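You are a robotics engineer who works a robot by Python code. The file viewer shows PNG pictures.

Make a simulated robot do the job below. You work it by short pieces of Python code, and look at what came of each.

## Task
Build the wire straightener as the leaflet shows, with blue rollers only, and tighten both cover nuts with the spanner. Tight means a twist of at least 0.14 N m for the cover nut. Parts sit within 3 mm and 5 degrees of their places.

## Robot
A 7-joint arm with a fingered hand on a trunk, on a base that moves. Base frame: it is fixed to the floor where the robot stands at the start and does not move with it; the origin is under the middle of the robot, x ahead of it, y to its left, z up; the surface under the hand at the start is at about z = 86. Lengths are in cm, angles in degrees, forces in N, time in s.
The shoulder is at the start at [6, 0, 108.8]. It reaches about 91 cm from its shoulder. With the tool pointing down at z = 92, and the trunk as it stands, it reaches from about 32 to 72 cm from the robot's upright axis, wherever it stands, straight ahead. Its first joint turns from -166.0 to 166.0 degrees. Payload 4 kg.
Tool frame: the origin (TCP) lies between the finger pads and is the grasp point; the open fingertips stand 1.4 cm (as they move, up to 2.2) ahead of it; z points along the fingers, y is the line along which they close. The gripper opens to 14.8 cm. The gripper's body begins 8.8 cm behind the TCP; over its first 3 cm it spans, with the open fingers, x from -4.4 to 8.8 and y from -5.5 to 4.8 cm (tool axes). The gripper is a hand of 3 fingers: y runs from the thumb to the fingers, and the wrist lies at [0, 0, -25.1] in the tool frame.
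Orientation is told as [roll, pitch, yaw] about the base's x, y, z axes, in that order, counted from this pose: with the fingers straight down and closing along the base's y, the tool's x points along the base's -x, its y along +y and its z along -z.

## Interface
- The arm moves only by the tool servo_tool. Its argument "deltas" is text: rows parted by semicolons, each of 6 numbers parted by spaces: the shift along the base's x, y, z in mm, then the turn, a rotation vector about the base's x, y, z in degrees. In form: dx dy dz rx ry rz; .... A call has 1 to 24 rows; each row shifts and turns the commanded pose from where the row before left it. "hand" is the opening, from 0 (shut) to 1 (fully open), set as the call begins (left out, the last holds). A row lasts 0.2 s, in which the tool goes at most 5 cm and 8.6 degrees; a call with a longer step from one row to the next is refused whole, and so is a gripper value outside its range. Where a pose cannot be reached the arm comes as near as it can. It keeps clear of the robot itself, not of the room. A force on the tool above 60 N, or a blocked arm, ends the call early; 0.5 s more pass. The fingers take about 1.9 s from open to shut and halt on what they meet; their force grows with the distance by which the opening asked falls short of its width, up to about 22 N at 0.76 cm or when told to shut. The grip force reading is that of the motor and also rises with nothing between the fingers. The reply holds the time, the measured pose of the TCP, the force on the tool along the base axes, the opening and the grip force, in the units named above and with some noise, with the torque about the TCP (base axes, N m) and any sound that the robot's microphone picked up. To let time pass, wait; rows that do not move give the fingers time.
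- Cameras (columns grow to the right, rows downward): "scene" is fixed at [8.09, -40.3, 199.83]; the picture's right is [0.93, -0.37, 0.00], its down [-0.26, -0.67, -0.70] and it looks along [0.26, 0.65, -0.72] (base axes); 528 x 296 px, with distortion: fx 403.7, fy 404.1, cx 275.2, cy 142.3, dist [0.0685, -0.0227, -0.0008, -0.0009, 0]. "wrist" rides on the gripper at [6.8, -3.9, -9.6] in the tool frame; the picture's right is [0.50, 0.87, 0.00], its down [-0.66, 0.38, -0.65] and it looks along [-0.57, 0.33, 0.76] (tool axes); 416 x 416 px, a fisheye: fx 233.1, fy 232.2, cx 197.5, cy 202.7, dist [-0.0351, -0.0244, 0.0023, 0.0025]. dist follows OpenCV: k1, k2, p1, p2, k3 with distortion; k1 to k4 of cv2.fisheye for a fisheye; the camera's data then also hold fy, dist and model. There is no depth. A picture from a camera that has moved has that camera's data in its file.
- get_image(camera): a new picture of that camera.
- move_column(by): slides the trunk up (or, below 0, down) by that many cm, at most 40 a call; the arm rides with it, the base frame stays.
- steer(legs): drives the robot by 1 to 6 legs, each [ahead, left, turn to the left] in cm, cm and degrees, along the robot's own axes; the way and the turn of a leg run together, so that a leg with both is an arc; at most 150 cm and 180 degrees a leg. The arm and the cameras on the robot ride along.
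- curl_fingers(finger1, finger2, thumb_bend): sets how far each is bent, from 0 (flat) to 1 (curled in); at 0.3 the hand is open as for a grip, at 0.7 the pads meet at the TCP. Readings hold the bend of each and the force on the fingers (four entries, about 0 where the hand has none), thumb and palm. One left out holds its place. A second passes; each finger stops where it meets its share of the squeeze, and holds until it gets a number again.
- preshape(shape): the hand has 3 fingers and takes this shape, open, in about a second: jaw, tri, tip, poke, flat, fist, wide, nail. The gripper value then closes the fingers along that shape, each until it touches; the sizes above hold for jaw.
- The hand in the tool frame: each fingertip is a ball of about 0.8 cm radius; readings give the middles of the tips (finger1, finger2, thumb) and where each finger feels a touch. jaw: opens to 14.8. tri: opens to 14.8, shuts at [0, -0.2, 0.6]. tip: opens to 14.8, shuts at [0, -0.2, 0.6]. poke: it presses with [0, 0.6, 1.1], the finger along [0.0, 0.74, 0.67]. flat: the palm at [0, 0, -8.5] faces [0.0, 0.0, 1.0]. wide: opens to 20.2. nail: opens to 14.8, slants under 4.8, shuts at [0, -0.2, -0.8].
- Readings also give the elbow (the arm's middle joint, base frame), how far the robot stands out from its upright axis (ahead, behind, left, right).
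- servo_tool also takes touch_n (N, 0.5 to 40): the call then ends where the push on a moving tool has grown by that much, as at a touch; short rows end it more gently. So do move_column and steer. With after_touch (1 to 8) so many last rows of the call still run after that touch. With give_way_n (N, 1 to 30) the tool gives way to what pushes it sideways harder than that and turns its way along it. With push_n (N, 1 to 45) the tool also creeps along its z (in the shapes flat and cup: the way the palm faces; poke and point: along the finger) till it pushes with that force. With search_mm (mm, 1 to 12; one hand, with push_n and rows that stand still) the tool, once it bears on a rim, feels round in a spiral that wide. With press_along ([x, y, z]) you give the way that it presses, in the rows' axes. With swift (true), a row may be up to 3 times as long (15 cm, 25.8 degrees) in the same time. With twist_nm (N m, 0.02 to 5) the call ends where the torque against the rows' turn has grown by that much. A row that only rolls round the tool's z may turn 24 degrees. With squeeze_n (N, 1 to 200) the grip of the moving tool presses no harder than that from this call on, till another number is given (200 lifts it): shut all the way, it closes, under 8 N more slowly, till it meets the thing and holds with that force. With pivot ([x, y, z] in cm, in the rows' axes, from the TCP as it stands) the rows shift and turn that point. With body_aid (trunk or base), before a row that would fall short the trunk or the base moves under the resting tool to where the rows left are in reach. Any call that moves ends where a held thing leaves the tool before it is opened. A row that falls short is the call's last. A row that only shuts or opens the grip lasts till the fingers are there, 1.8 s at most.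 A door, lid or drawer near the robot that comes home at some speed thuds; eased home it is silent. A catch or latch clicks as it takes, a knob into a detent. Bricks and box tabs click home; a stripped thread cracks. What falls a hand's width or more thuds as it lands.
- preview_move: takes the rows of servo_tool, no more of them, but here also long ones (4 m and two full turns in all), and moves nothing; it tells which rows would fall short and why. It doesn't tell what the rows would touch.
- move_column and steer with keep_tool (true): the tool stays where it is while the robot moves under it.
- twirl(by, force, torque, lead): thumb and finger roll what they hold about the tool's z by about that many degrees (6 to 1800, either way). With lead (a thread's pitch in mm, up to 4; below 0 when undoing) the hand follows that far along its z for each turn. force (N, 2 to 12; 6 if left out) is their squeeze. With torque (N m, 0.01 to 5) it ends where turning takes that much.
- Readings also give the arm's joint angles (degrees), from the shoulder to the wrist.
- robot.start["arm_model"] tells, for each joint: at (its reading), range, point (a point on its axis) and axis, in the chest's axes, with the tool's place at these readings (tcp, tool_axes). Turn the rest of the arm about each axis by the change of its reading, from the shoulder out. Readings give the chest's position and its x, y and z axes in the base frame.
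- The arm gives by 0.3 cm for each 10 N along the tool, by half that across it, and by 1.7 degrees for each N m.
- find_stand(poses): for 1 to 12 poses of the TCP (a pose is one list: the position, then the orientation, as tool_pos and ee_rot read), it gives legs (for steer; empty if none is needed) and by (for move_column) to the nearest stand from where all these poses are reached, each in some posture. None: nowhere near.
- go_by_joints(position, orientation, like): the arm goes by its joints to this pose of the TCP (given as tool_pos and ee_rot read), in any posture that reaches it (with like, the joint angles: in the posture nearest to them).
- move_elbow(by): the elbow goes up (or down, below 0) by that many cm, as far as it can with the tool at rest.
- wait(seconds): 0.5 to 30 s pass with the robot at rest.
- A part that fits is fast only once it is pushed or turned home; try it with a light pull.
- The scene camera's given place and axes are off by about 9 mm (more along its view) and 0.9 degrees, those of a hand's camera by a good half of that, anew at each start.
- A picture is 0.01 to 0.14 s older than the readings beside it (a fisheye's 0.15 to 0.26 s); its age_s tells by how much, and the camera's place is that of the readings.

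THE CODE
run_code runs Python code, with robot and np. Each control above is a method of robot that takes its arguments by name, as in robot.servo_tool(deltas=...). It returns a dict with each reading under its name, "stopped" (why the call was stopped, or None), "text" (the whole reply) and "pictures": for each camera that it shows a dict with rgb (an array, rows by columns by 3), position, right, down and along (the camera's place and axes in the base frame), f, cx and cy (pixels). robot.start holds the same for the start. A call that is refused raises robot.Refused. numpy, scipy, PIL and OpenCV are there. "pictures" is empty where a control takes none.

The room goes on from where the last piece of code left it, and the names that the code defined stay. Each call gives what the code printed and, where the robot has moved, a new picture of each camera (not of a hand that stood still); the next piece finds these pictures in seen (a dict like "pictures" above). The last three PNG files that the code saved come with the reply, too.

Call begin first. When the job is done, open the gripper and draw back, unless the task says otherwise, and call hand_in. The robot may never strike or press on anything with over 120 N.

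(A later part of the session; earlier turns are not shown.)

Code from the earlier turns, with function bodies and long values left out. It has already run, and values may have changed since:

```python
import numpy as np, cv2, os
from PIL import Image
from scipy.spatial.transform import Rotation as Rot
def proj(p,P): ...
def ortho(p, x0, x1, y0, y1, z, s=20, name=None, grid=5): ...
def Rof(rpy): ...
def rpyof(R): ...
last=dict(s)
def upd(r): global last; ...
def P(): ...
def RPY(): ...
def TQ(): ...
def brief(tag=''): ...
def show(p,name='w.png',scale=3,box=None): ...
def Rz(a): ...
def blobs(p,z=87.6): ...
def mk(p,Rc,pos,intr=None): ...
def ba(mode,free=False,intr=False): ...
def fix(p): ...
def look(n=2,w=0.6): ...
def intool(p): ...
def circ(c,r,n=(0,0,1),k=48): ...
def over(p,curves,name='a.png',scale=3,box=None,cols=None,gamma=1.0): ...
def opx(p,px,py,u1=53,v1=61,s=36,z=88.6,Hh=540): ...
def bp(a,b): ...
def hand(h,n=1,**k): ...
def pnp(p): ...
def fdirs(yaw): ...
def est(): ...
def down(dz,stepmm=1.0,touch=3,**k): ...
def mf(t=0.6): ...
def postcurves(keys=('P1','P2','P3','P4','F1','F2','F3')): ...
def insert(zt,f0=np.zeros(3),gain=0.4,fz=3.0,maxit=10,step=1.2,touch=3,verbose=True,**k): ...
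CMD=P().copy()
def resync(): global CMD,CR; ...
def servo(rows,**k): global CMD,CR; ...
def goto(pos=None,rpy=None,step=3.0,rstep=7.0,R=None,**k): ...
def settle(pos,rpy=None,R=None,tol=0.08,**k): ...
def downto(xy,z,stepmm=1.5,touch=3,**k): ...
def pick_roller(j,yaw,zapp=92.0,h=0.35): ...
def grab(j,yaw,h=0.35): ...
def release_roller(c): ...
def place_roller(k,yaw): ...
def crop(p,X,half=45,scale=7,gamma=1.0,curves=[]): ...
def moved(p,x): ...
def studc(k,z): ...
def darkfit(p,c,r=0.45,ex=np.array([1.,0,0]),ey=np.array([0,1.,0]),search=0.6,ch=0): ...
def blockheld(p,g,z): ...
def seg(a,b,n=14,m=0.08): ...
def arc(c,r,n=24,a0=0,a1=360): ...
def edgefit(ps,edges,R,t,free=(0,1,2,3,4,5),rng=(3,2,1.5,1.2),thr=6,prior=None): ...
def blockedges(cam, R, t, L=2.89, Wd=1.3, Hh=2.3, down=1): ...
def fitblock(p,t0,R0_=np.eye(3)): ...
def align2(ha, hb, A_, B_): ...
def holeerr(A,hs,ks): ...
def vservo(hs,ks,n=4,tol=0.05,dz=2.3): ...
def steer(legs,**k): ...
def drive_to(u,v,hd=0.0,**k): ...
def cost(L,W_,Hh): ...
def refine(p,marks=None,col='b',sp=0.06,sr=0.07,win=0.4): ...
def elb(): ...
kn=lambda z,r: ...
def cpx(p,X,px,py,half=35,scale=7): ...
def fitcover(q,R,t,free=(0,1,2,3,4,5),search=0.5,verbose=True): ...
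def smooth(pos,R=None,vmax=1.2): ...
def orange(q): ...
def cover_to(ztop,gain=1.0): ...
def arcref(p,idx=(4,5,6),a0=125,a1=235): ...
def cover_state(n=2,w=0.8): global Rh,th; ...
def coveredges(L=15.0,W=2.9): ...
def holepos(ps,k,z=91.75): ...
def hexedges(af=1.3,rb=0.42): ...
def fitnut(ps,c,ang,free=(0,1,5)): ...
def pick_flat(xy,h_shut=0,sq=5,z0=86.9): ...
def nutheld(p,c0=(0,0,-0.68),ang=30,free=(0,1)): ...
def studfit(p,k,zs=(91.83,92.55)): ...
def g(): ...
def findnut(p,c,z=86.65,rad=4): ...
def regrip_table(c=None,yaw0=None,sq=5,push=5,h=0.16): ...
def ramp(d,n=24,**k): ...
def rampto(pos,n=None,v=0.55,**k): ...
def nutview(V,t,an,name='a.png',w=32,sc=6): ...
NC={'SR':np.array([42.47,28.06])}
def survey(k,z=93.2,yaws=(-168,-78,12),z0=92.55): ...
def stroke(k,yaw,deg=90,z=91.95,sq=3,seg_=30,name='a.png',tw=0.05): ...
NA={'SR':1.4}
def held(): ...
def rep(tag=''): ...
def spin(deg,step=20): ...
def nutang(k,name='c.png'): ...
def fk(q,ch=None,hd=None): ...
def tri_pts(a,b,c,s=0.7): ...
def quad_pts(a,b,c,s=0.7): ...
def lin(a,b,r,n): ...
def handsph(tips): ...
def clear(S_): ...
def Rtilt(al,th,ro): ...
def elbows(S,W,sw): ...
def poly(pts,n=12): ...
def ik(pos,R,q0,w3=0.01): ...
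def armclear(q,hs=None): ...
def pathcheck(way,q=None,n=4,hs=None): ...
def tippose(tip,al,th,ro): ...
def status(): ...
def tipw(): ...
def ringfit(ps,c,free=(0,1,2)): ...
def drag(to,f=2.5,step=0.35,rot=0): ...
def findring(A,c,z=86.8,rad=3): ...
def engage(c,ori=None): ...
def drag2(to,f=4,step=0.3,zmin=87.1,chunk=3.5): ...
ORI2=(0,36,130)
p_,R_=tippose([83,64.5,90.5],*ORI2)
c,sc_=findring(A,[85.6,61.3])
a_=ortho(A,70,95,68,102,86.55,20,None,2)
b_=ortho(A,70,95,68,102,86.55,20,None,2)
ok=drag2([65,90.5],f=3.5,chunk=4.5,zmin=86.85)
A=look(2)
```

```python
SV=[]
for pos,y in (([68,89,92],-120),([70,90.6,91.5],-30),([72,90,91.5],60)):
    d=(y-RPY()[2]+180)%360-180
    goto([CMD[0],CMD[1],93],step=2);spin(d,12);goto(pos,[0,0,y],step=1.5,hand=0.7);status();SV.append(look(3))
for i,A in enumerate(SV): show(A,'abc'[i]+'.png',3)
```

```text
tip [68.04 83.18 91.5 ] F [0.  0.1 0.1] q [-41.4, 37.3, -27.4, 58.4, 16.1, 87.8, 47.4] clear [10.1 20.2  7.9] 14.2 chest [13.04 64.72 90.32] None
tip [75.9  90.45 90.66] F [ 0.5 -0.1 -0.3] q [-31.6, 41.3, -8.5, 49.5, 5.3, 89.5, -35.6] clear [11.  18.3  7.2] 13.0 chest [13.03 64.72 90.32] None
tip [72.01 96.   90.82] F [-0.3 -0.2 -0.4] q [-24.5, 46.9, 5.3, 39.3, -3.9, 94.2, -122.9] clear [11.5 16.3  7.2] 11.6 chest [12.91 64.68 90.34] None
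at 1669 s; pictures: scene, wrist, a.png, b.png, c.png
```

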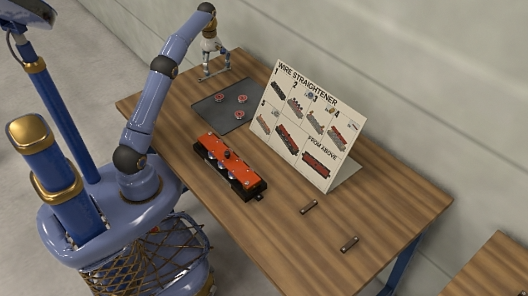

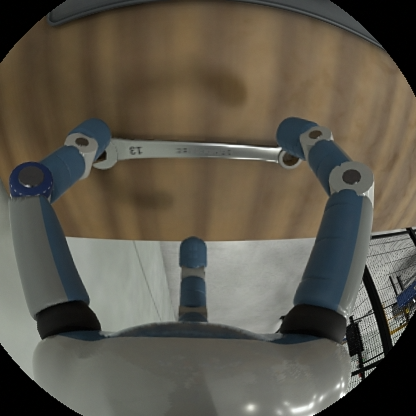

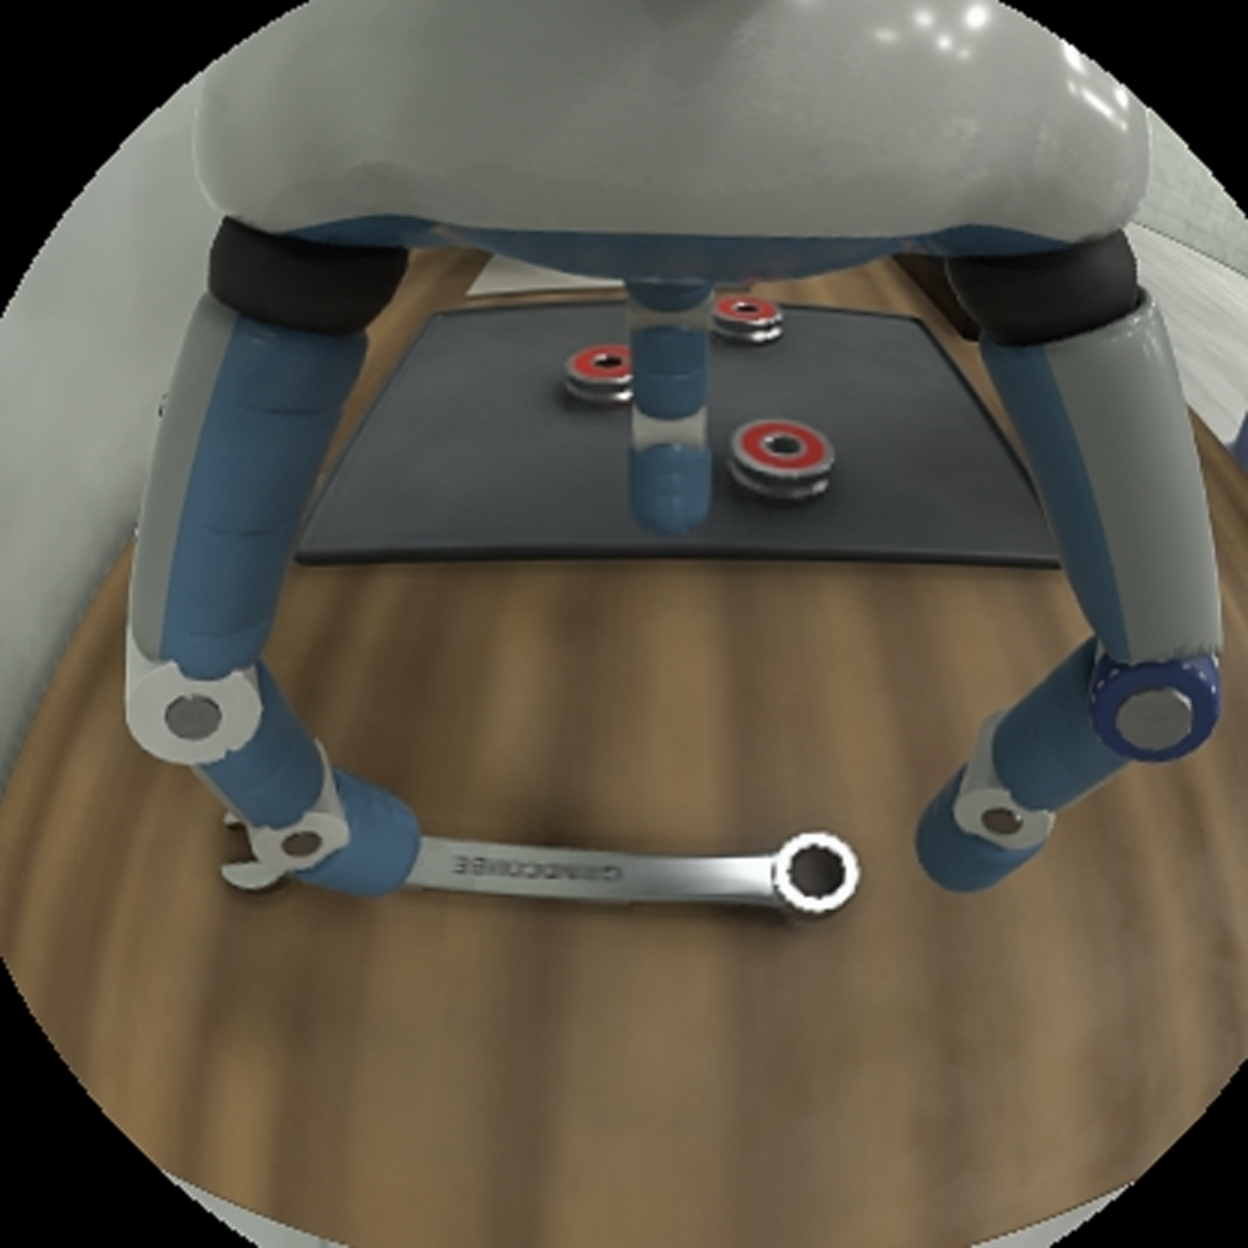

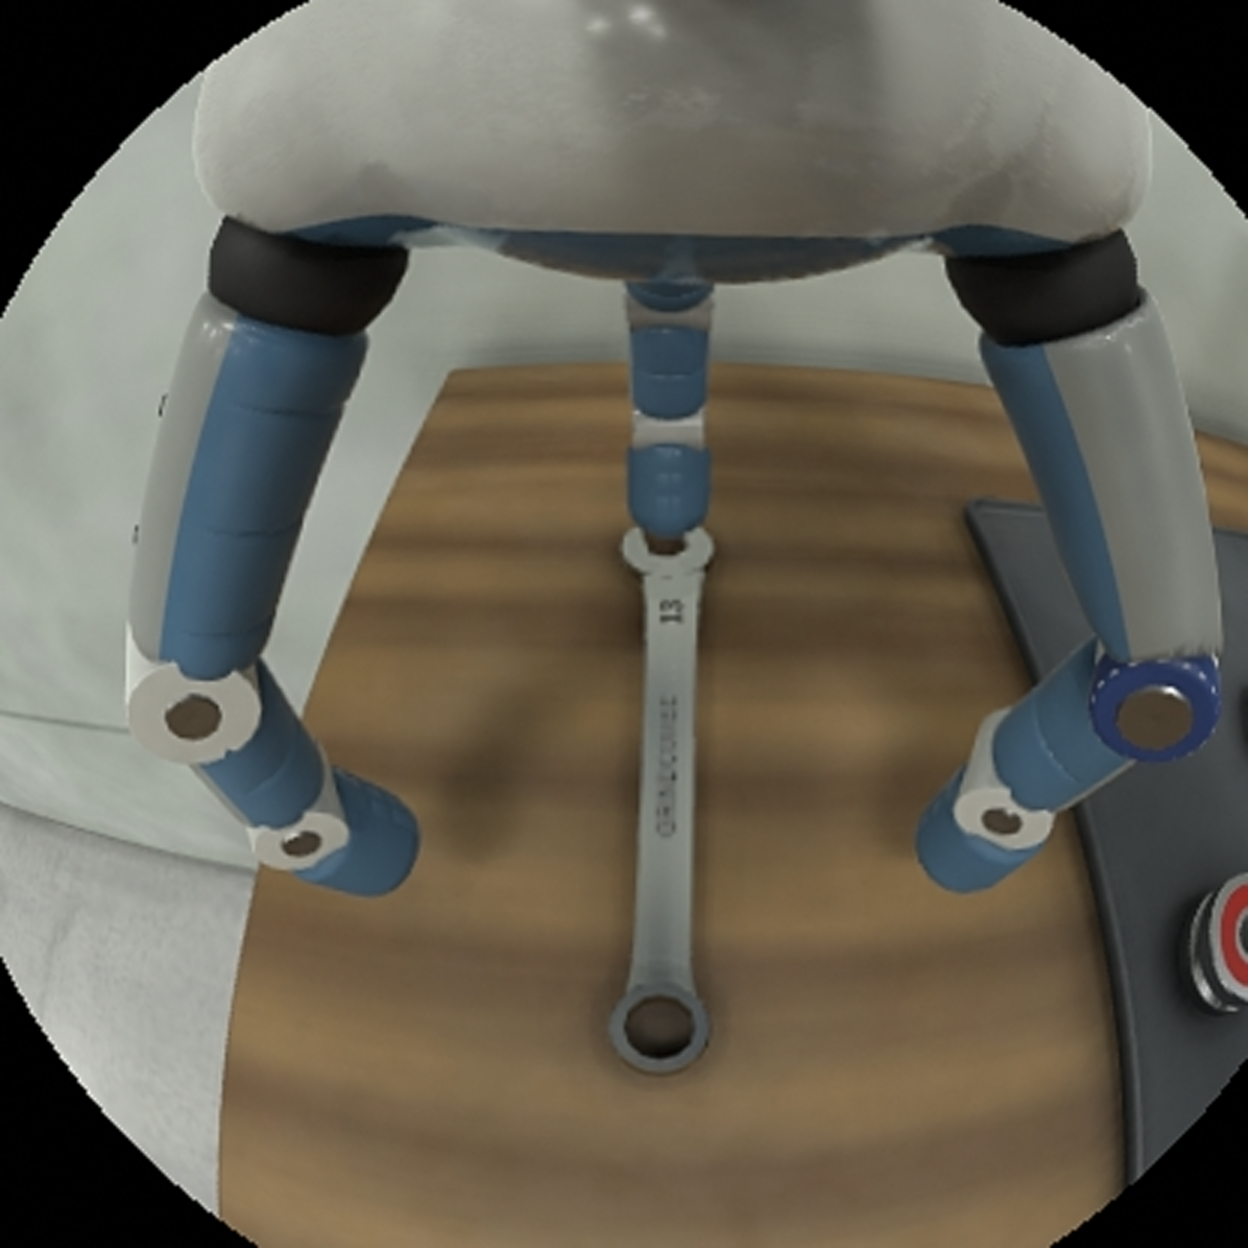

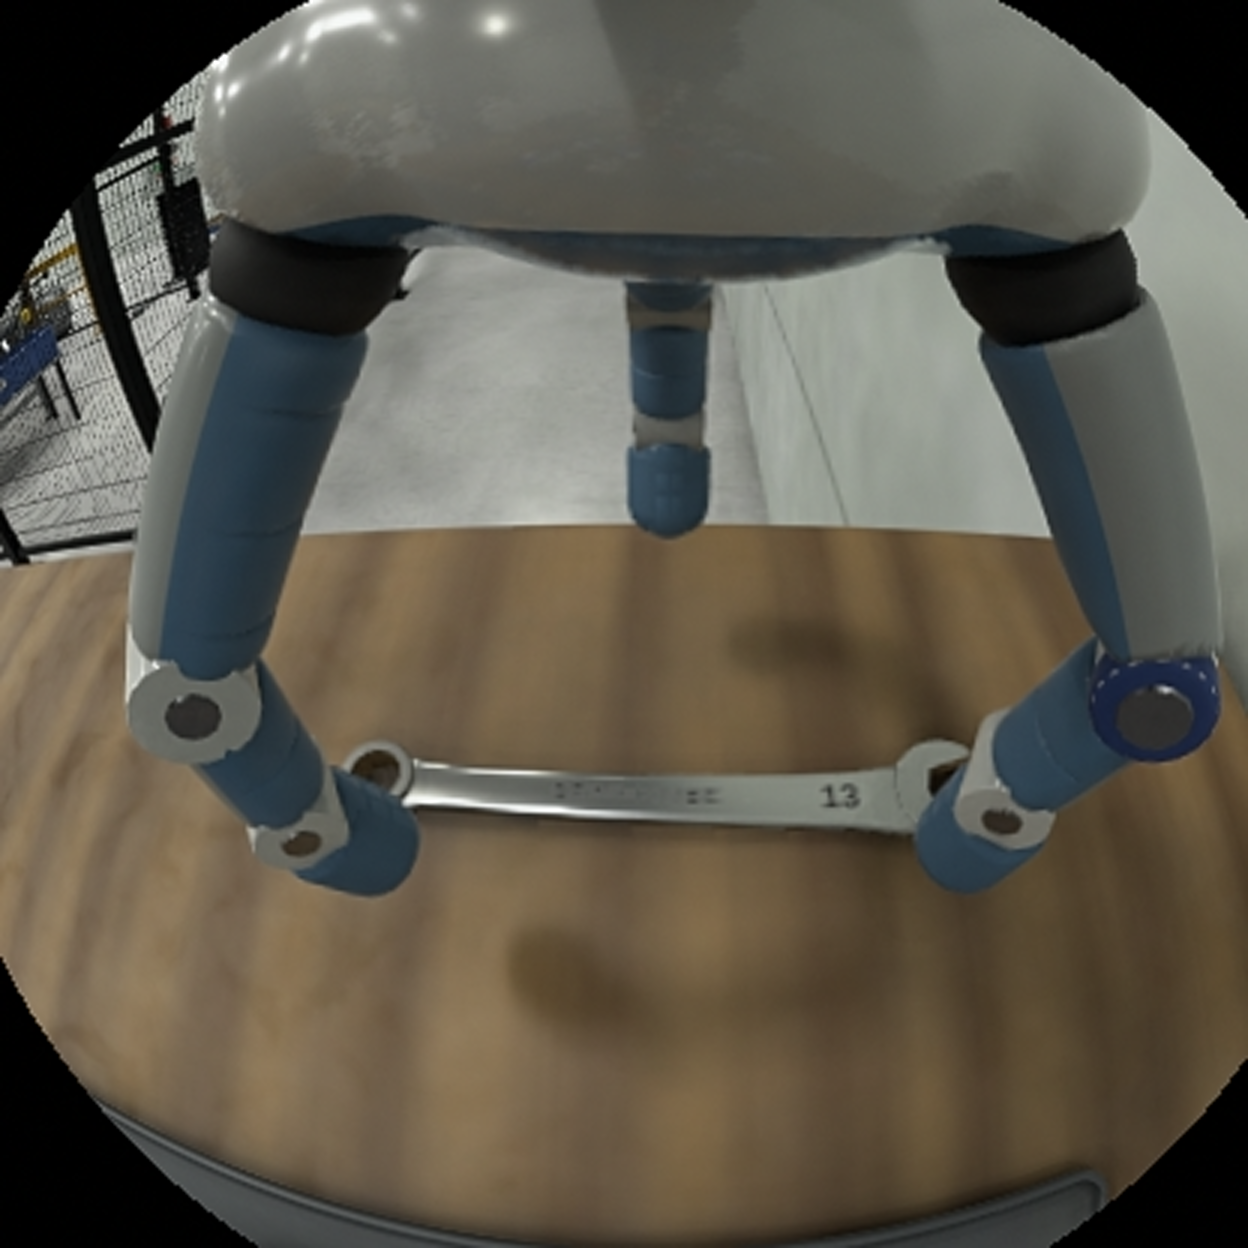

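```python
t,e,n=ringfit([SV[0],SV[1]],[64.4,90.7,86.8]);print('ring',t.round(2),e,n)
rows=[]
for z in (86.3,86.6):
    rows.append(np.hstack([ortho(A,62,82,87.5,93.5,z,45,None,1) for A in SV]))
Image.fromarray(np.hstack(rows)).save('a.png')
```

```text
ring [64.45 90.72 86.81] 0.31440954962195045 66
at 1669 s; pictures: a.png
```

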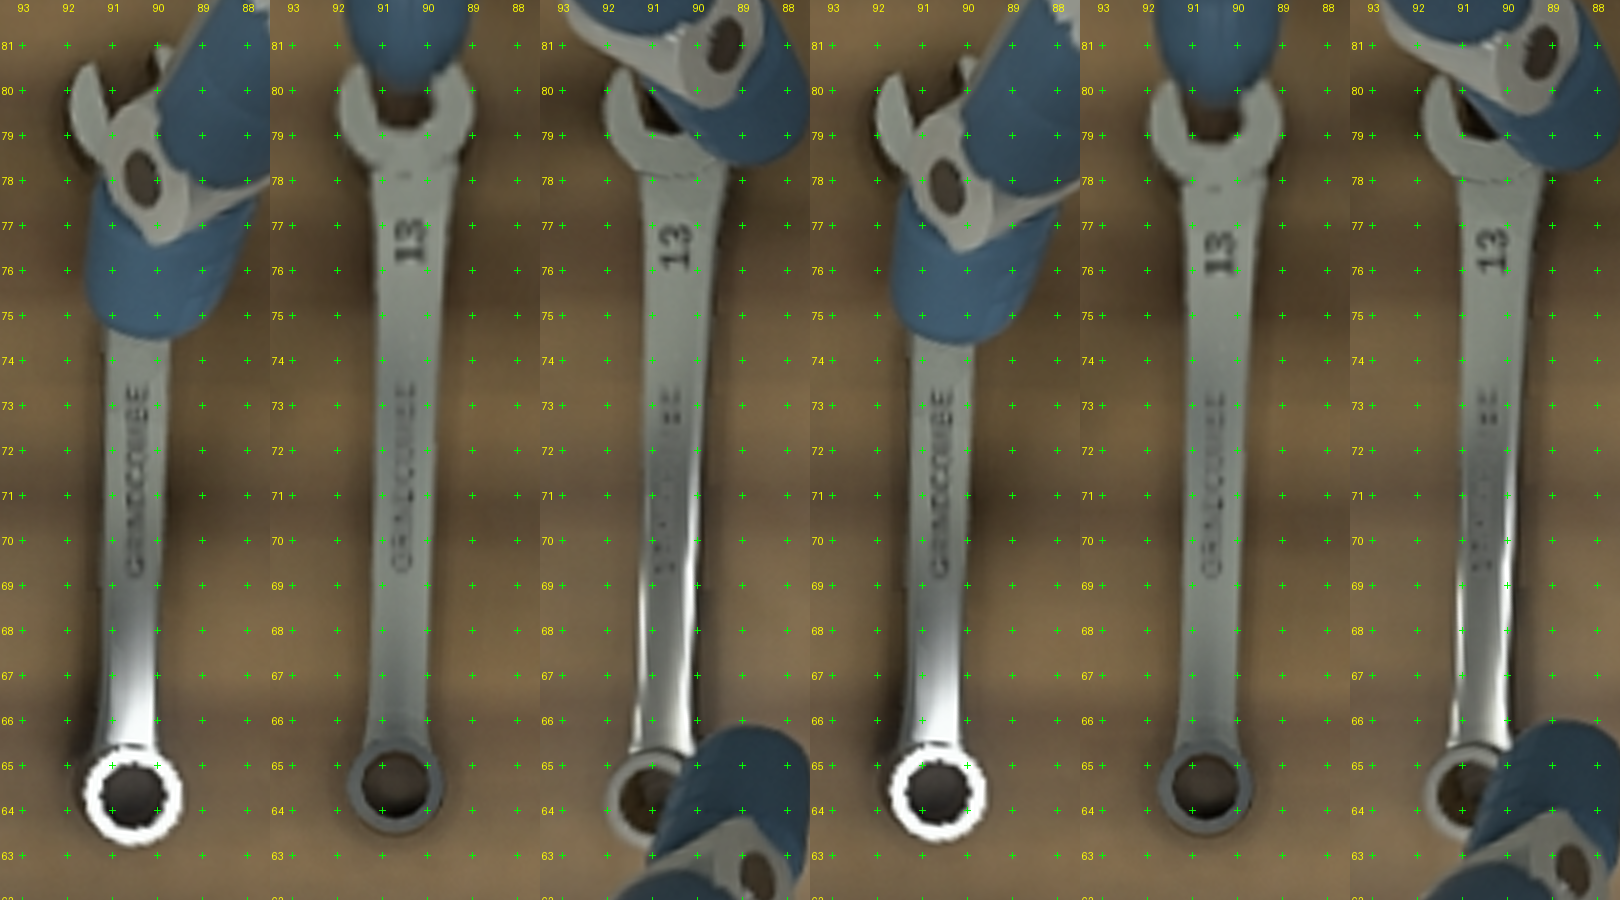

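```python
goto([72.5,90.0,93],step=1.5,hand=0.25);spin(-241,15);goto([72.5,90.0,89],[0,0,179],step=1.5);status();print(last['fingertips'])
A=look(2);ortho(A,62,82,85.5,95.5,86.55,45,'b.png',1)
r=downto([72.5,90.0],86.6,3,2.5);r=servo([[0,0,-0.8,0,0,0]]*12,touch_n=2.5);brief()
r=servo([[0]*6]*3,push_n=4);brief();r=servo([[0]*6]*6,hand=0,squeeze_n=6,push_n=4);g();print(last['fingertips'],last['touch'])
A0=look(1)
ramp([0,0,1.3],6);g();brief()
ims=[A0['rgb'][::-1,::-1]]
for i in range(2):
    A=look(1,2.0);g();ims.append(A['rgb'][::-1,::-1])
Image.fromarray(np.hstack(ims)).save('a.png')
```

```text
tip [70.08 88.65 89.83] F [-0.2 -0.8  0.4] q [-37.0, 48.0, -28.1, 45.3, 20.6, 90.3, 108.0] clear [ 9.8 12.3  4.7] 12.9 chest [12.91 64.68 90.33] None
[[2.3, 1.26, -0.8], [-2.24, 1.34, -0.74], [0.0, -2.65, -0.82]]
 t 1680.1 P [72.47 89.97 86.09] rpy [  0.   -0.1 178.8] F [-0.7 -0.4  1.3] T [0.02 0.05 0.02] gap 3.67 gf 0.1 stop stopped in row 11: the force on the tool changed by as much as was asked; the commanded pose now lies on the row's line, as far along as the tool got
 t 1681.2 P [72.45 89.91 85.99] rpy [  0.   -0.1 178.8] F [0.3 0.  3.5] T [-0.01 -0.01 -0.01] gap 3.75 gf 0.0 stop None
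  t 1683.1 z 85.98 gap 1.05 gf 4.2 ff [5.1, 5.1, 1.9] touch z [-0.32, -0.36, -0.52] tips z [-0.7, -0.8, -0.78] None
[[0.71, 0.48, -0.7], [-0.74, 0.33, -0.8], [-0.02, -2.08, -0.78]] [[0.51, 0.31, -0.32], [-0.53, 0.22, -0.36], [0.05, -1.53, -0.52]]
  t 1685.0 z 86.92 gap 0.95 gf 5.0 ff [5.3, 6.2, 6.8] touch z [-0.32, -0.34, -0.18] tips z [-0.78, -0.82, -0.8] None
 t 1685.0 P [72.53 89.74 86.92] rpy [  0.   -0.2 178.8] F [-0.7  0.1 -0.2] T [-0.   -0.04 -0.02] gap 0.95 gf 5.0 stop None
  t 1687.0 z 86.97 gap 0.95 gf 5.4 ff [5.3, 6.2, 6.7] touch z [-0.3, -0.35, -0.19] tips z [-0.78, -0.82, -0.8] None
  t 1689.0 z 86.97 gap 0.95 gf 5.0 ff [5.3, 6.3, 6.8] touch z [-0.23, -0.28, -0.21] tips z [-0.78, -0.82, -0.8] None
at 1689 s; pictures: scene, wrist, b.png, a.png
```

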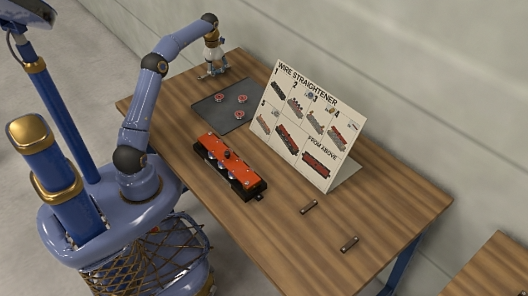

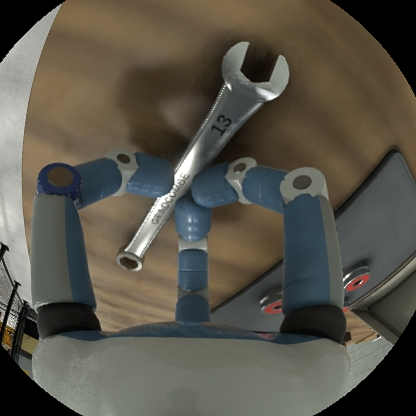

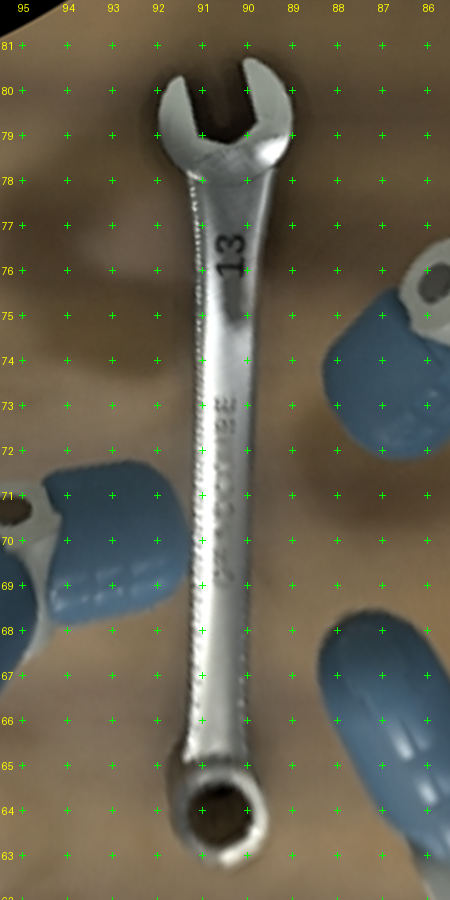

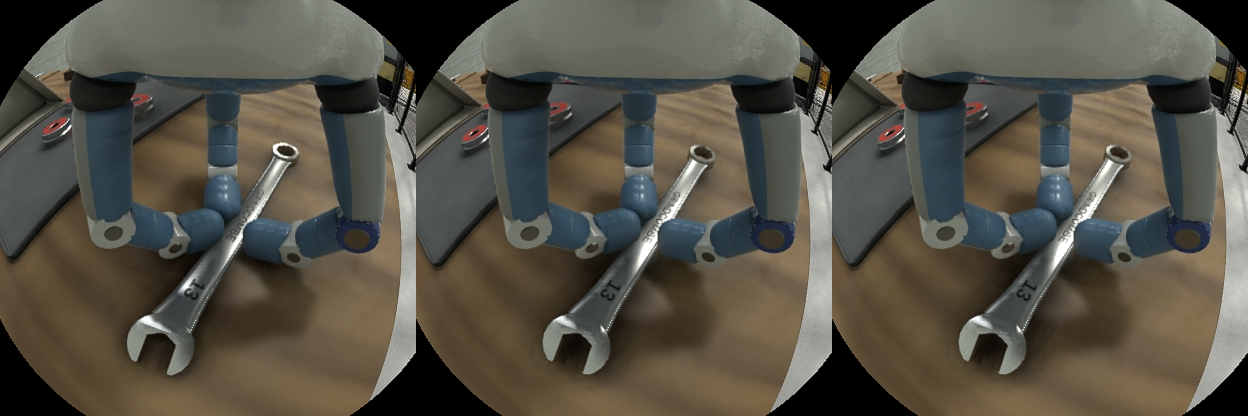

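```python
# model: origin = head centre on its top face, x along the shank away from the ring, z up
JA=15.0
def spedges(L=14.97,zr=0.25,hw=0.665):
    j=Rz(JA);E=[arc([0,0,0],1.5,14,JA+45,JA+140),arc([0,0,0],1.5,14,JA-140,JA-45)]
    E+=[seg(j@[0.05,s*hw,0],j@[0.95,s*hw,0],8,0) for s in (1,-1)]
    E+=[arc([-L,0,zr],0.70,20),arc([-L,0,zr],1.08,16,40,320)]
    return E
SPE=spedges()
def spfit(q,R,t,free=(0,1,2,3,4,5),rng=(4,3,2,1.5,1.2)):
    R,t,e,n=edgefit(q,SPE,R,t,free=free,rng=rng,thr=14);return R,t,e,n
Rm0=np.diag([1,-1,-1.])   # model in tool frame when level
def sptool(A,R=None,t=None,name=None,free=(0,1,2,4,5)):
    q=intool(A);R=Rm0 if R is None else R;t=np.array([6.95,-0.85,-0.55]) if t is None else t
    R,t,e,n=spfit(q,R,t,free);ring=t+R@[-14.97,0,0]
    print('head',t.round(2),'ring',ring.round(2),'rot',Rot.from_matrix(R@Rm0.T).as_rotvec(degrees=True).round(1),round(e,2),n)
    if name: over(q,[x[0]@R.T+t for x in SPE],name,4,(100,20,310,290))
    return R,t
R_,t_=sptool(A0,name='a.png');R_,t_=sptool(A,R_,t_,name='b.png')
A=look(1,4);g();R_,t_=sptool(A,R_,t_)
A=look(1,4);g();R_,t_=sptool(A,R_,t_)
```

```text
head [ 7.01 -0.87 -0.4 ] ring [-7.96 -0.85 -0.65] rot [-0.  -1.  -0.1] 0.18 76
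head [ 7.01 -0.87 -0.41] ring [-7.96 -0.95 -0.5 ] rot [ 0.  -0.4  0.3] 0.19 65
  t 1693.0 z 86.96 gap 0.95 gf 5.3 ff [5.3, 6.3, 6.8] touch z [-0.27, -0.29, -0.15] tips z [-0.78, -0.82, -0.8] None
head [ 7.01 -0.87 -0.41] ring [-7.96 -0.95 -0.49] rot [ 0.  -0.3  0.3] 0.19 65
  t 1697.0 z 86.96 gap 0.95 gf 4.7 ff [5.3, 6.2, 6.8] touch z [-0.27, -0.35, -0.19] tips z [-0.78, -0.82, -0.8] None
head [ 7.01 -0.87 -0.41] ring [-7.96 -0.96 -0.49] rot [ 0.  -0.3  0.3] 0.21 66
at 1697 s; pictures: scene, wrist, a.png, b.png
```

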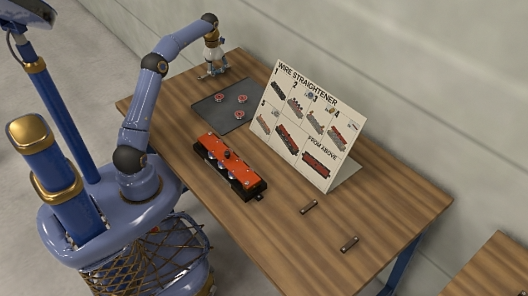

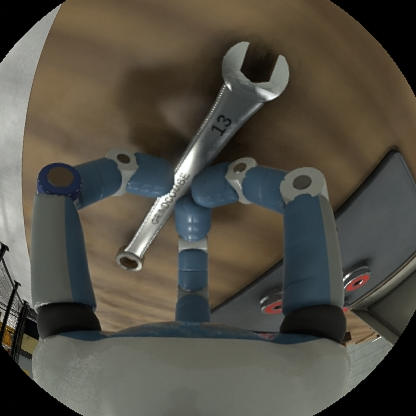

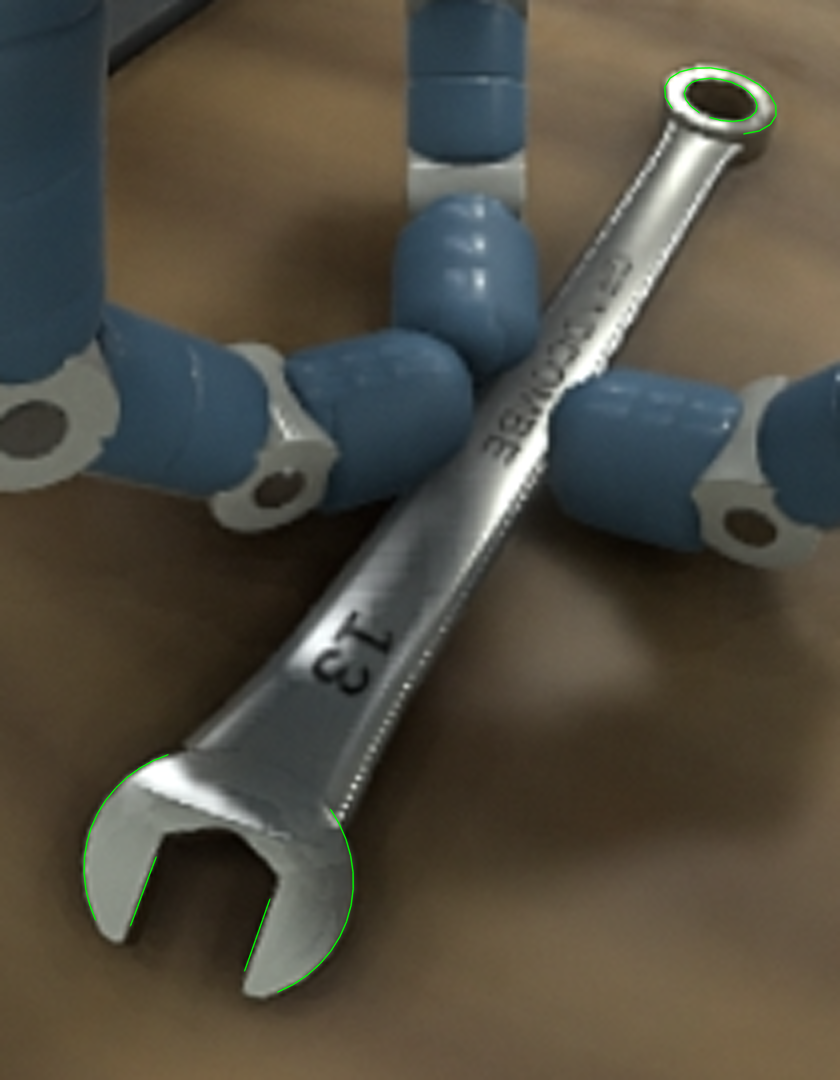

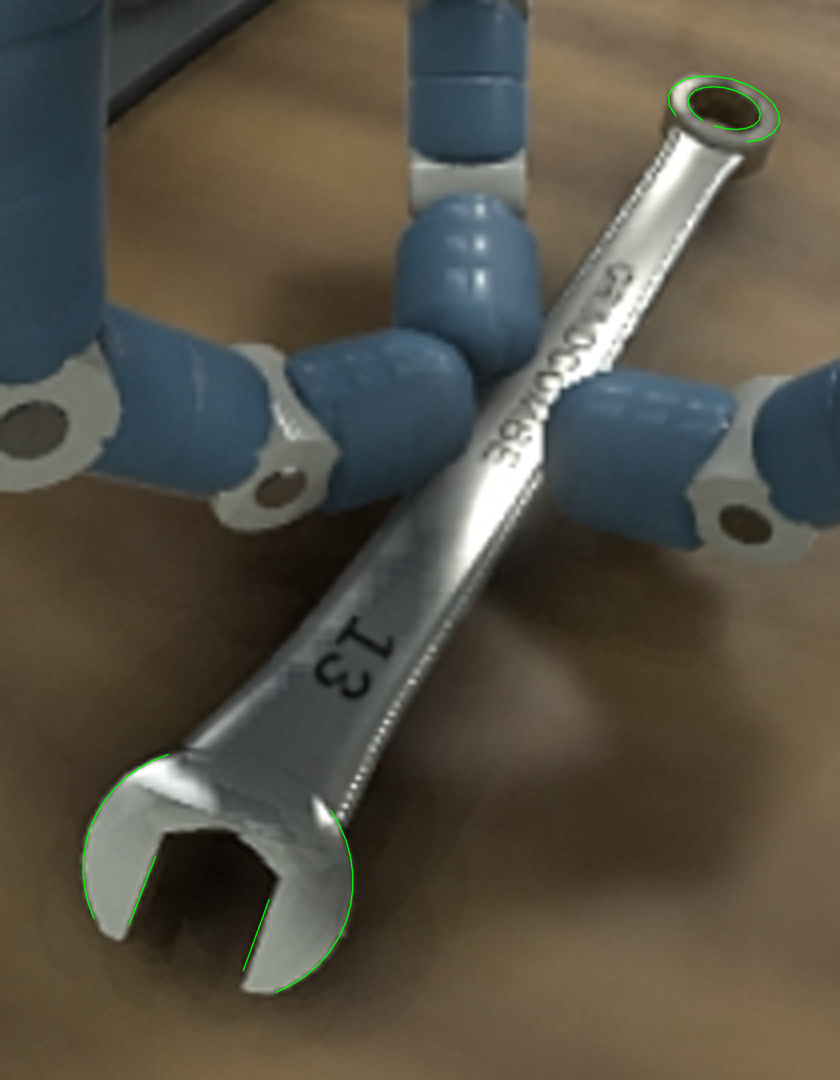

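```python
SR_,ST_=R_,t_
def spnow(name=None,n=1):
    global SR_,ST_
    A=look(n,0.5);SR_,ST_=sptool(A,SR_,ST_,name);return A
resync();CR=Rof([0,0,179])
r=rampto([66,90,88.5],v=0.8);g();spnow()
if not r['stopped']: r=rampto([48,87,88.5],v=1.2);g();spnow()
if not r['stopped']: r=rampto([40,70,88.8],v=1.2);g();spnow('a.png')
status()
```

```text
t 1700.1 z 88.71 gap 0.94 gf 5.6 ff [5.4, 6.1, 7.1] touch z [-0.3, -0.31, -0.14] tips z [-0.78, -0.82, -0.8] None
head [ 6.97 -0.88 -0.5 ] ring [-8.   -0.98 -0.48] rot [0.  0.1 0.4] 0.23 68
  t 1705.7 z 88.76 gap 0.94 gf 4.9 ff [5.3, 5.9, 7.7] touch z [-0.4, -0.27, -0.08] tips z [-0.78, -0.82, -0.8] None
head [ 6.99 -0.85 -0.47] ring [-7.98 -1.01 -0.51] rot [ 0.  -0.2  0.6] 0.16 58
  t 1712.1 z 88.91 gap 0.94 gf 4.9 ff [5.4, 6.0, 7.7] touch z [-0.29, -0.22, -0.06] tips z [-0.78, -0.82, -0.8] None
head [ 6.99 -0.84 -0.45] ring [-7.98 -1.15 -0.61] rot [ 0.  -0.6  1.2] 0.18 50
tip [39.25 69.81 89.73] F [-0.6  0.4 -1.1] q [-58.6, -28.0, -30.9, 135.0, -14.7, 70.1, 126.4] clear [ 9.3 44.8  4.5] 16.8 chest [12.91 64.67 90.34] None
at 1713 s; pictures: scene, wrist, a.png
```

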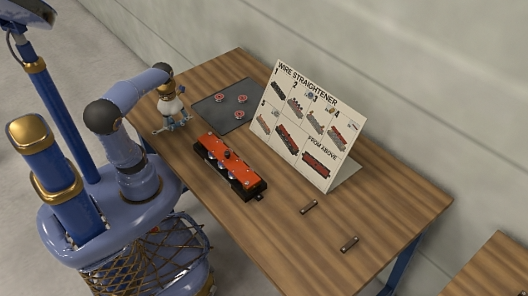

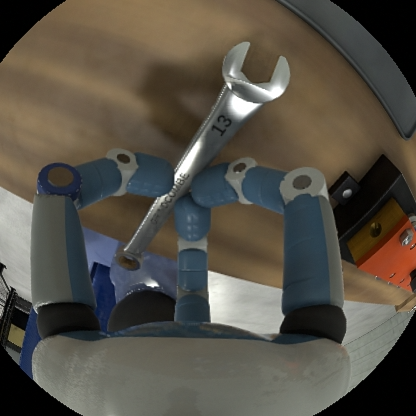

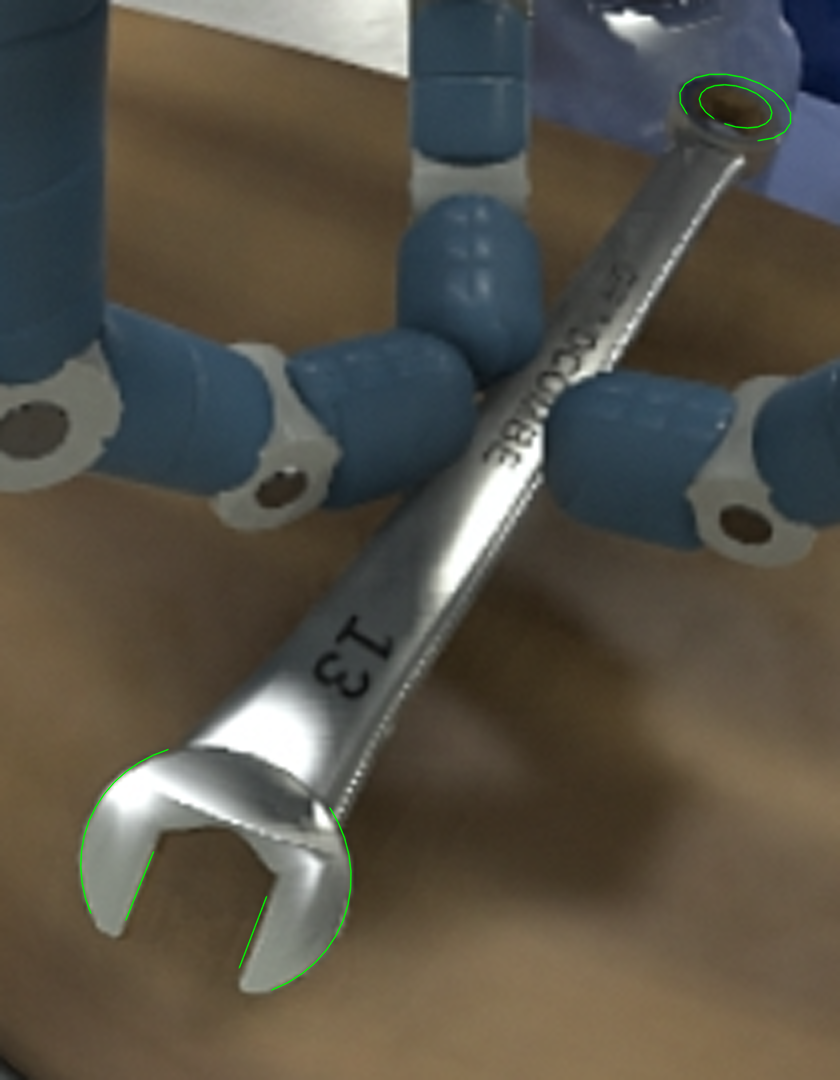

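```python
drive_to(1,65,0,keep_tool=True);g();status()
drive_to(1,50,0,keep_tool=True);g();status();print(elb());spnow()
```

```text
stand (array([ 0.98, 64.27]), -0.5, array([ 1.02, 64.73, 90.41])) None
  t 1715.5 z 88.71 gap 0.9 gf 5.1 ff [5.4, 6.0, 8.4] touch z [-0.43, -0.27, -0.15] tips z [-0.78, -0.82, -0.8] None
tip [39.41 69.85 89.53] F [-0.4 -0.2 -0.7] q [-60.8, -2.8, -49.4, 116.5, -2.1, 65.3, 102.9] clear [ 9.5 44.7  4.6] 20.0 chest [ 1.02 64.73 90.41] None
stand (array([ 0.93, 50.09]), -0.6, array([ 1.01, 50.56, 90.36])) None
  t 1719.1 z 88.82 gap 0.9 gf 5.6 ff [5.3, 5.9, 8.2] touch z [-0.35, -0.25, -0.1] tips z [-0.78, -0.82, -0.8] None
tip [39.3  69.82 89.64] F [-0.8  0.9  0.1] q [-66.9, 8.0, -38.8, 107.1, 5.6, 66.8, 116.7] clear [ 9.5 44.7  4.5] 20.0 chest [ 1.01 50.56 90.36] None
[ 11.9  56.7 123.3]
head [ 6.97 -0.84 -0.5 ] ring [-8.   -1.07 -0.54] rot [ 0.  -0.2  0.9] 0.17 53
at 1720 s; pictures: scene, wrist
```

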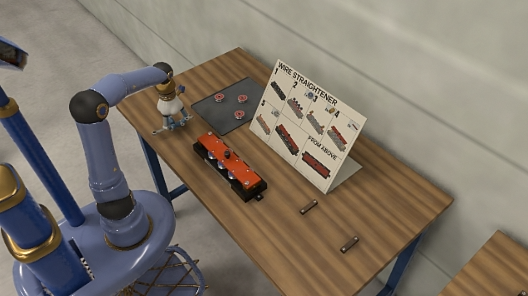

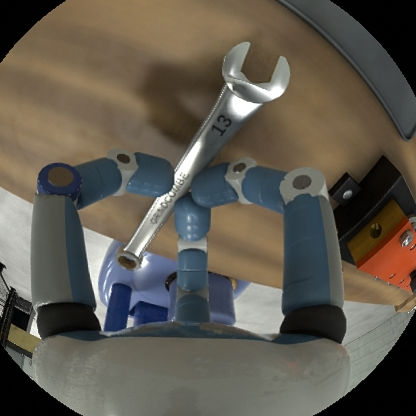

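```python
def uvec(a): return np.array([np.cos(np.radians(a)),np.sin(np.radians(a))])
def jawpose(hc,jd,z):
    dz=Rot.from_matrix(SR_@Rm0.T).as_rotvec(degrees=True)[2]
    R=Rof([0,0,jd-JA-180+dz]);xy=np.array(hc)-(R@ST_)[:2];return np.r_[xy,z],R
def both(k,name='a.png',a0=None,n=2):
    A=spnow(None,n);q=intool(A)
    Rw=A['R']@SR_;tw=A['P']+A['R']@ST_;jd=np.degrees(np.arctan2(Rw[1,0],Rw[0,0]))+JA
    fs=[fitnut([A],np.r_[NC[k],92.46]+[dx,dy,0],NA[k] if a0 is None else a0,free=(0,1,5)) for dx,dy in ((0,0),(.12,0),(-.12,0),(0,.12),(0,-.12))];f=min(fs,key=lambda f:f[2]/f[3]**2)
    d=f[0][:2]-tw[:2];u=uvec(jd);rel=np.array([d@u,d@[-u[1],u[0]]]);da=(f[1]+30-jd+30)%60-30
    print('head',tw.round(2),'jaw dir',round(jd,1),'nut',f[0].round(2),'flats',round(f[1]%60,1),round(f[2],2),f[3],'nut in jaw frame',rel.round(2),'angle',round(da,1))
    uv=proj(A,(tw+f[0])/2);w=60
    im=over(A,[x[0]@Rw.T+tw for x in SPE[:4]]+[x[0]@Rz(f[1]).T+f[0] for x in hexedges()],name,7,(uv[0]-w,uv[1]-w,uv[0]+w,uv[1]+w))
    return dict(head=tw,jd=jd,nut=f[0],flats=f[1],rel=rel,da=da,A=A,im=im)
k='SL';jd=6.8
p_,R_=jawpose(NC[k]-3.2*uvec(jd),jd,93.0);print(p_,rpyof(R_))
smooth([38,66,93.2],R_);g()
rampto(p_,v=0.8);g();status()
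B=both(k)
```

```text
[36.03020349 54.7532409  93.        ] [  0.           0.         172.66572651]
  t 1721.7 z 93.12 gap 0.9 gf 4.8 ff [5.4, 5.9, 8.3] touch z [-0.34, -0.25, -0.13] tips z [-0.78, -0.82, -0.8] None
  t 1726.7 z 93.01 gap 0.9 gf 5.0 ff [5.4, 5.9, 8.3] touch z [-0.38, -0.4, -0.06] tips z [-0.78, -0.82, -0.73] None
tip [35.33 54.32 93.83] F [ 0.7 -0.9  0.1] q [-61.2, -15.7, -43.3, 117.8, -11.0, 74.0, 119.1] clear [ 2.2 48.2  8.7] 20.9 chest [ 1.02 50.57 90.39] None
head [ 6.98 -0.85 -0.51] ring [-7.99 -1.08 -0.5 ] rot [0.  0.  0.9] 0.18 57
head [43.05 54.53 93.55] jaw dir 6.5 nut [46.28 54.92 92.46] flats 36.9 0.14 52 nut in jaw frame [3.25 0.02] angle 0.4
at 1727 s; pictures: scene, wrist, a.png
```

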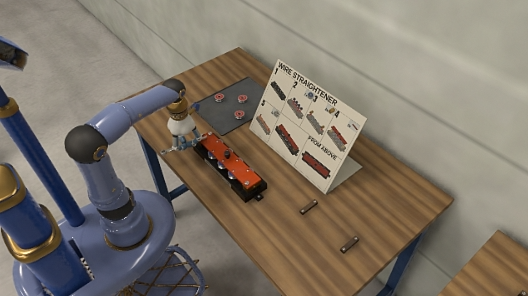

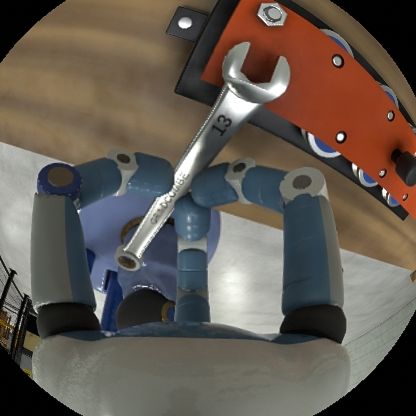

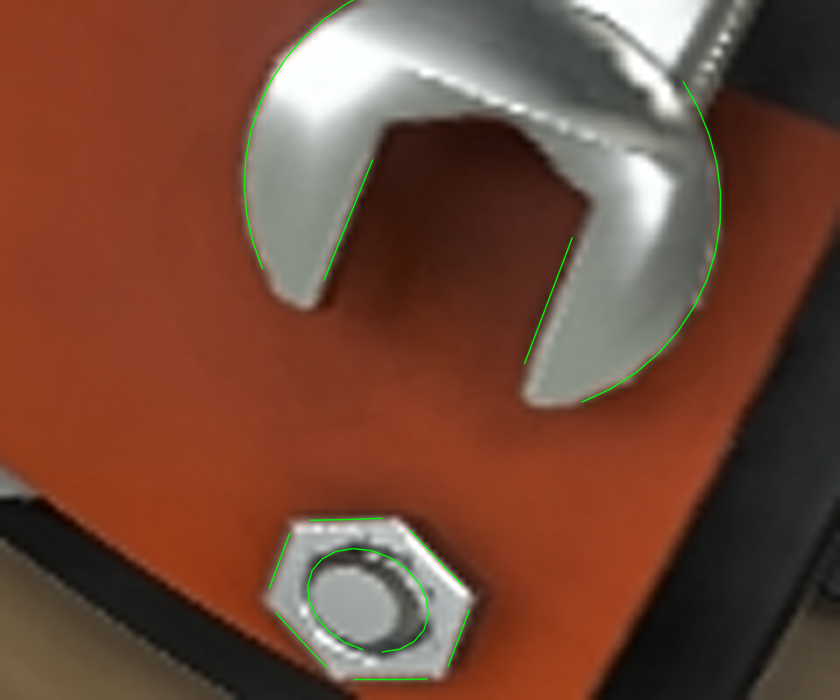

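```python
def meanw(n=6,t=0.5):
    fs=[];ts=[]
    for i in range(n):
        fs.append(mf(t));ts.append(TQ())
    return np.mean(fs,0),np.mean(ts,0),np.std(fs,0),np.std(ts,0)
F0,T0,sf,st=meanw(8);print(F0.round(2),T0.round(3),sf.round(2),st.round(3))
u=uvec(B['jd'])
r=ramp([*(u*0.8),-0.7],5,touch_n=2);brief()
r=ramp([*(u*0.4),92.0-P()[2]],4,touch_n=2);brief()
B=both(k);print(mf().round(2),TQ().round(3))
```

```text
[ 0.08  0.04 -0.82] [ 0.003  0.004 -0.002] [0.21 0.17 0.23] [0.024 0.011 0.016]
 t 1732.6 P [36.67 54.8  92.21] rpy [ -0.1   0.  172.4] F [ 0.2  0.2 -0.2] T [0.03 0.01 0.02] gap 0.9 gf 5.2 stop None
 t 1733.7 P [37.13 54.83 92.14] rpy [ -0.1   0.  172.5] F [0.4 0.1 0.3] T [-0.03 -0.01  0.  ] gap 0.9 gf 4.8 stop None
head [ 6.97 -0.84 -0.52] ring [-7.99 -1.09 -0.46] rot [0.  0.2 1. ] 0.18 56
head [44.1  54.81 92.69] jaw dir 6.4 nut [46.13 55.07 92.46] flats 37.1 0.16 41 nut in jaw frame [2.05 0.03] angle 0.6
[ 0.16 -0.18 -0.44] [ 0.025 -0.019  0.02 ]
at 1735 s; pictures: scene, wrist, a.png
```

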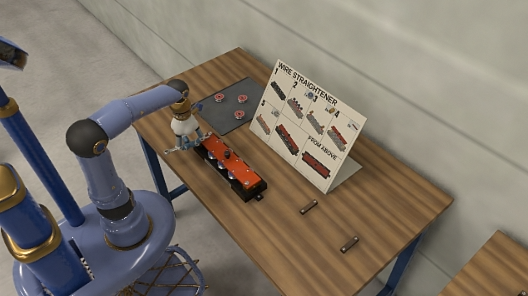

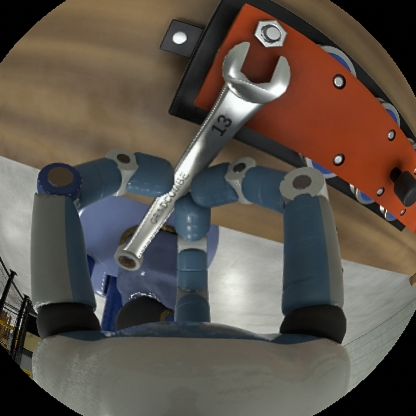

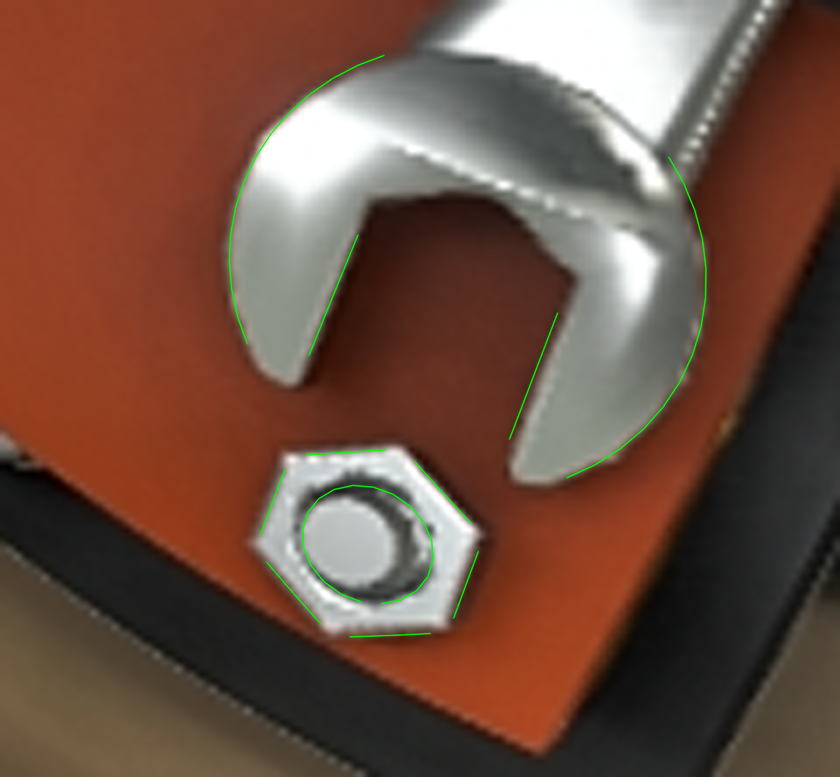

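```python
r=ramp([0,0,-0.22],3,touch_n=1.5);brief();print(mf().round(2),TQ().round(3))
u=uvec(B['jd'])
r=servo([[u[0]*1.0,u[1]*1.0,0,0,0,0]]*9,touch_n=2);brief()
B=both(k,'b.png');print(mf().round(2),TQ().round(3))
if not r['stopped']:
    n_=np.array([-u[1],u[0]]);d=u*(B['rel'][0]-0.15)+n_*B['rel'][1]*0.5;n=9
    r=servo([[d[0]*10/n,d[1]*10/n,0,0,0,0]]*n,touch_n=2);brief()
    B=both(k);print(mf().round(2),TQ().round(3))
```

```text
t 1735.6 P [37.23 54.88 91.91] rpy [ -0.1   0.1 172.4] F [ 0.1 -0.3 -0.2] T [ 0.03 -0.04  0.02] gap 0.9 gf 5.2 stop None
[-0.31 -0.06 -0.55] [-0.006 -0.019  0.   ]
 t 1738.2 P [37.63 54.97 91.88] rpy [ -0.1   0.1 172.4] F [-0.6 -0.2  0.5] T [ 0.01 -0.03  0.02] gap 0.9 gf 5.5 stop stopped in row 7: the force on the tool changed by as much as was asked; the commanded pose now lies on the row's line, as far along as the tool got
head [ 6.98 -0.88 -0.74] ring [-7.98 -1.04 -0.24] rot [0.  1.9 0.6] 0.25 60
head [44.7  54.94 92.66] jaw dir 6.8 nut [46.32 55.11 92.46] flats 37.0 0.18 39 nut in jaw frame [ 1.63 -0.02] angle 0.2
[-0.57  0.17 -0.12] [-0.012 -0.07   0.04 ]
at 1739 s; pictures: scene, wrist, b.png
```

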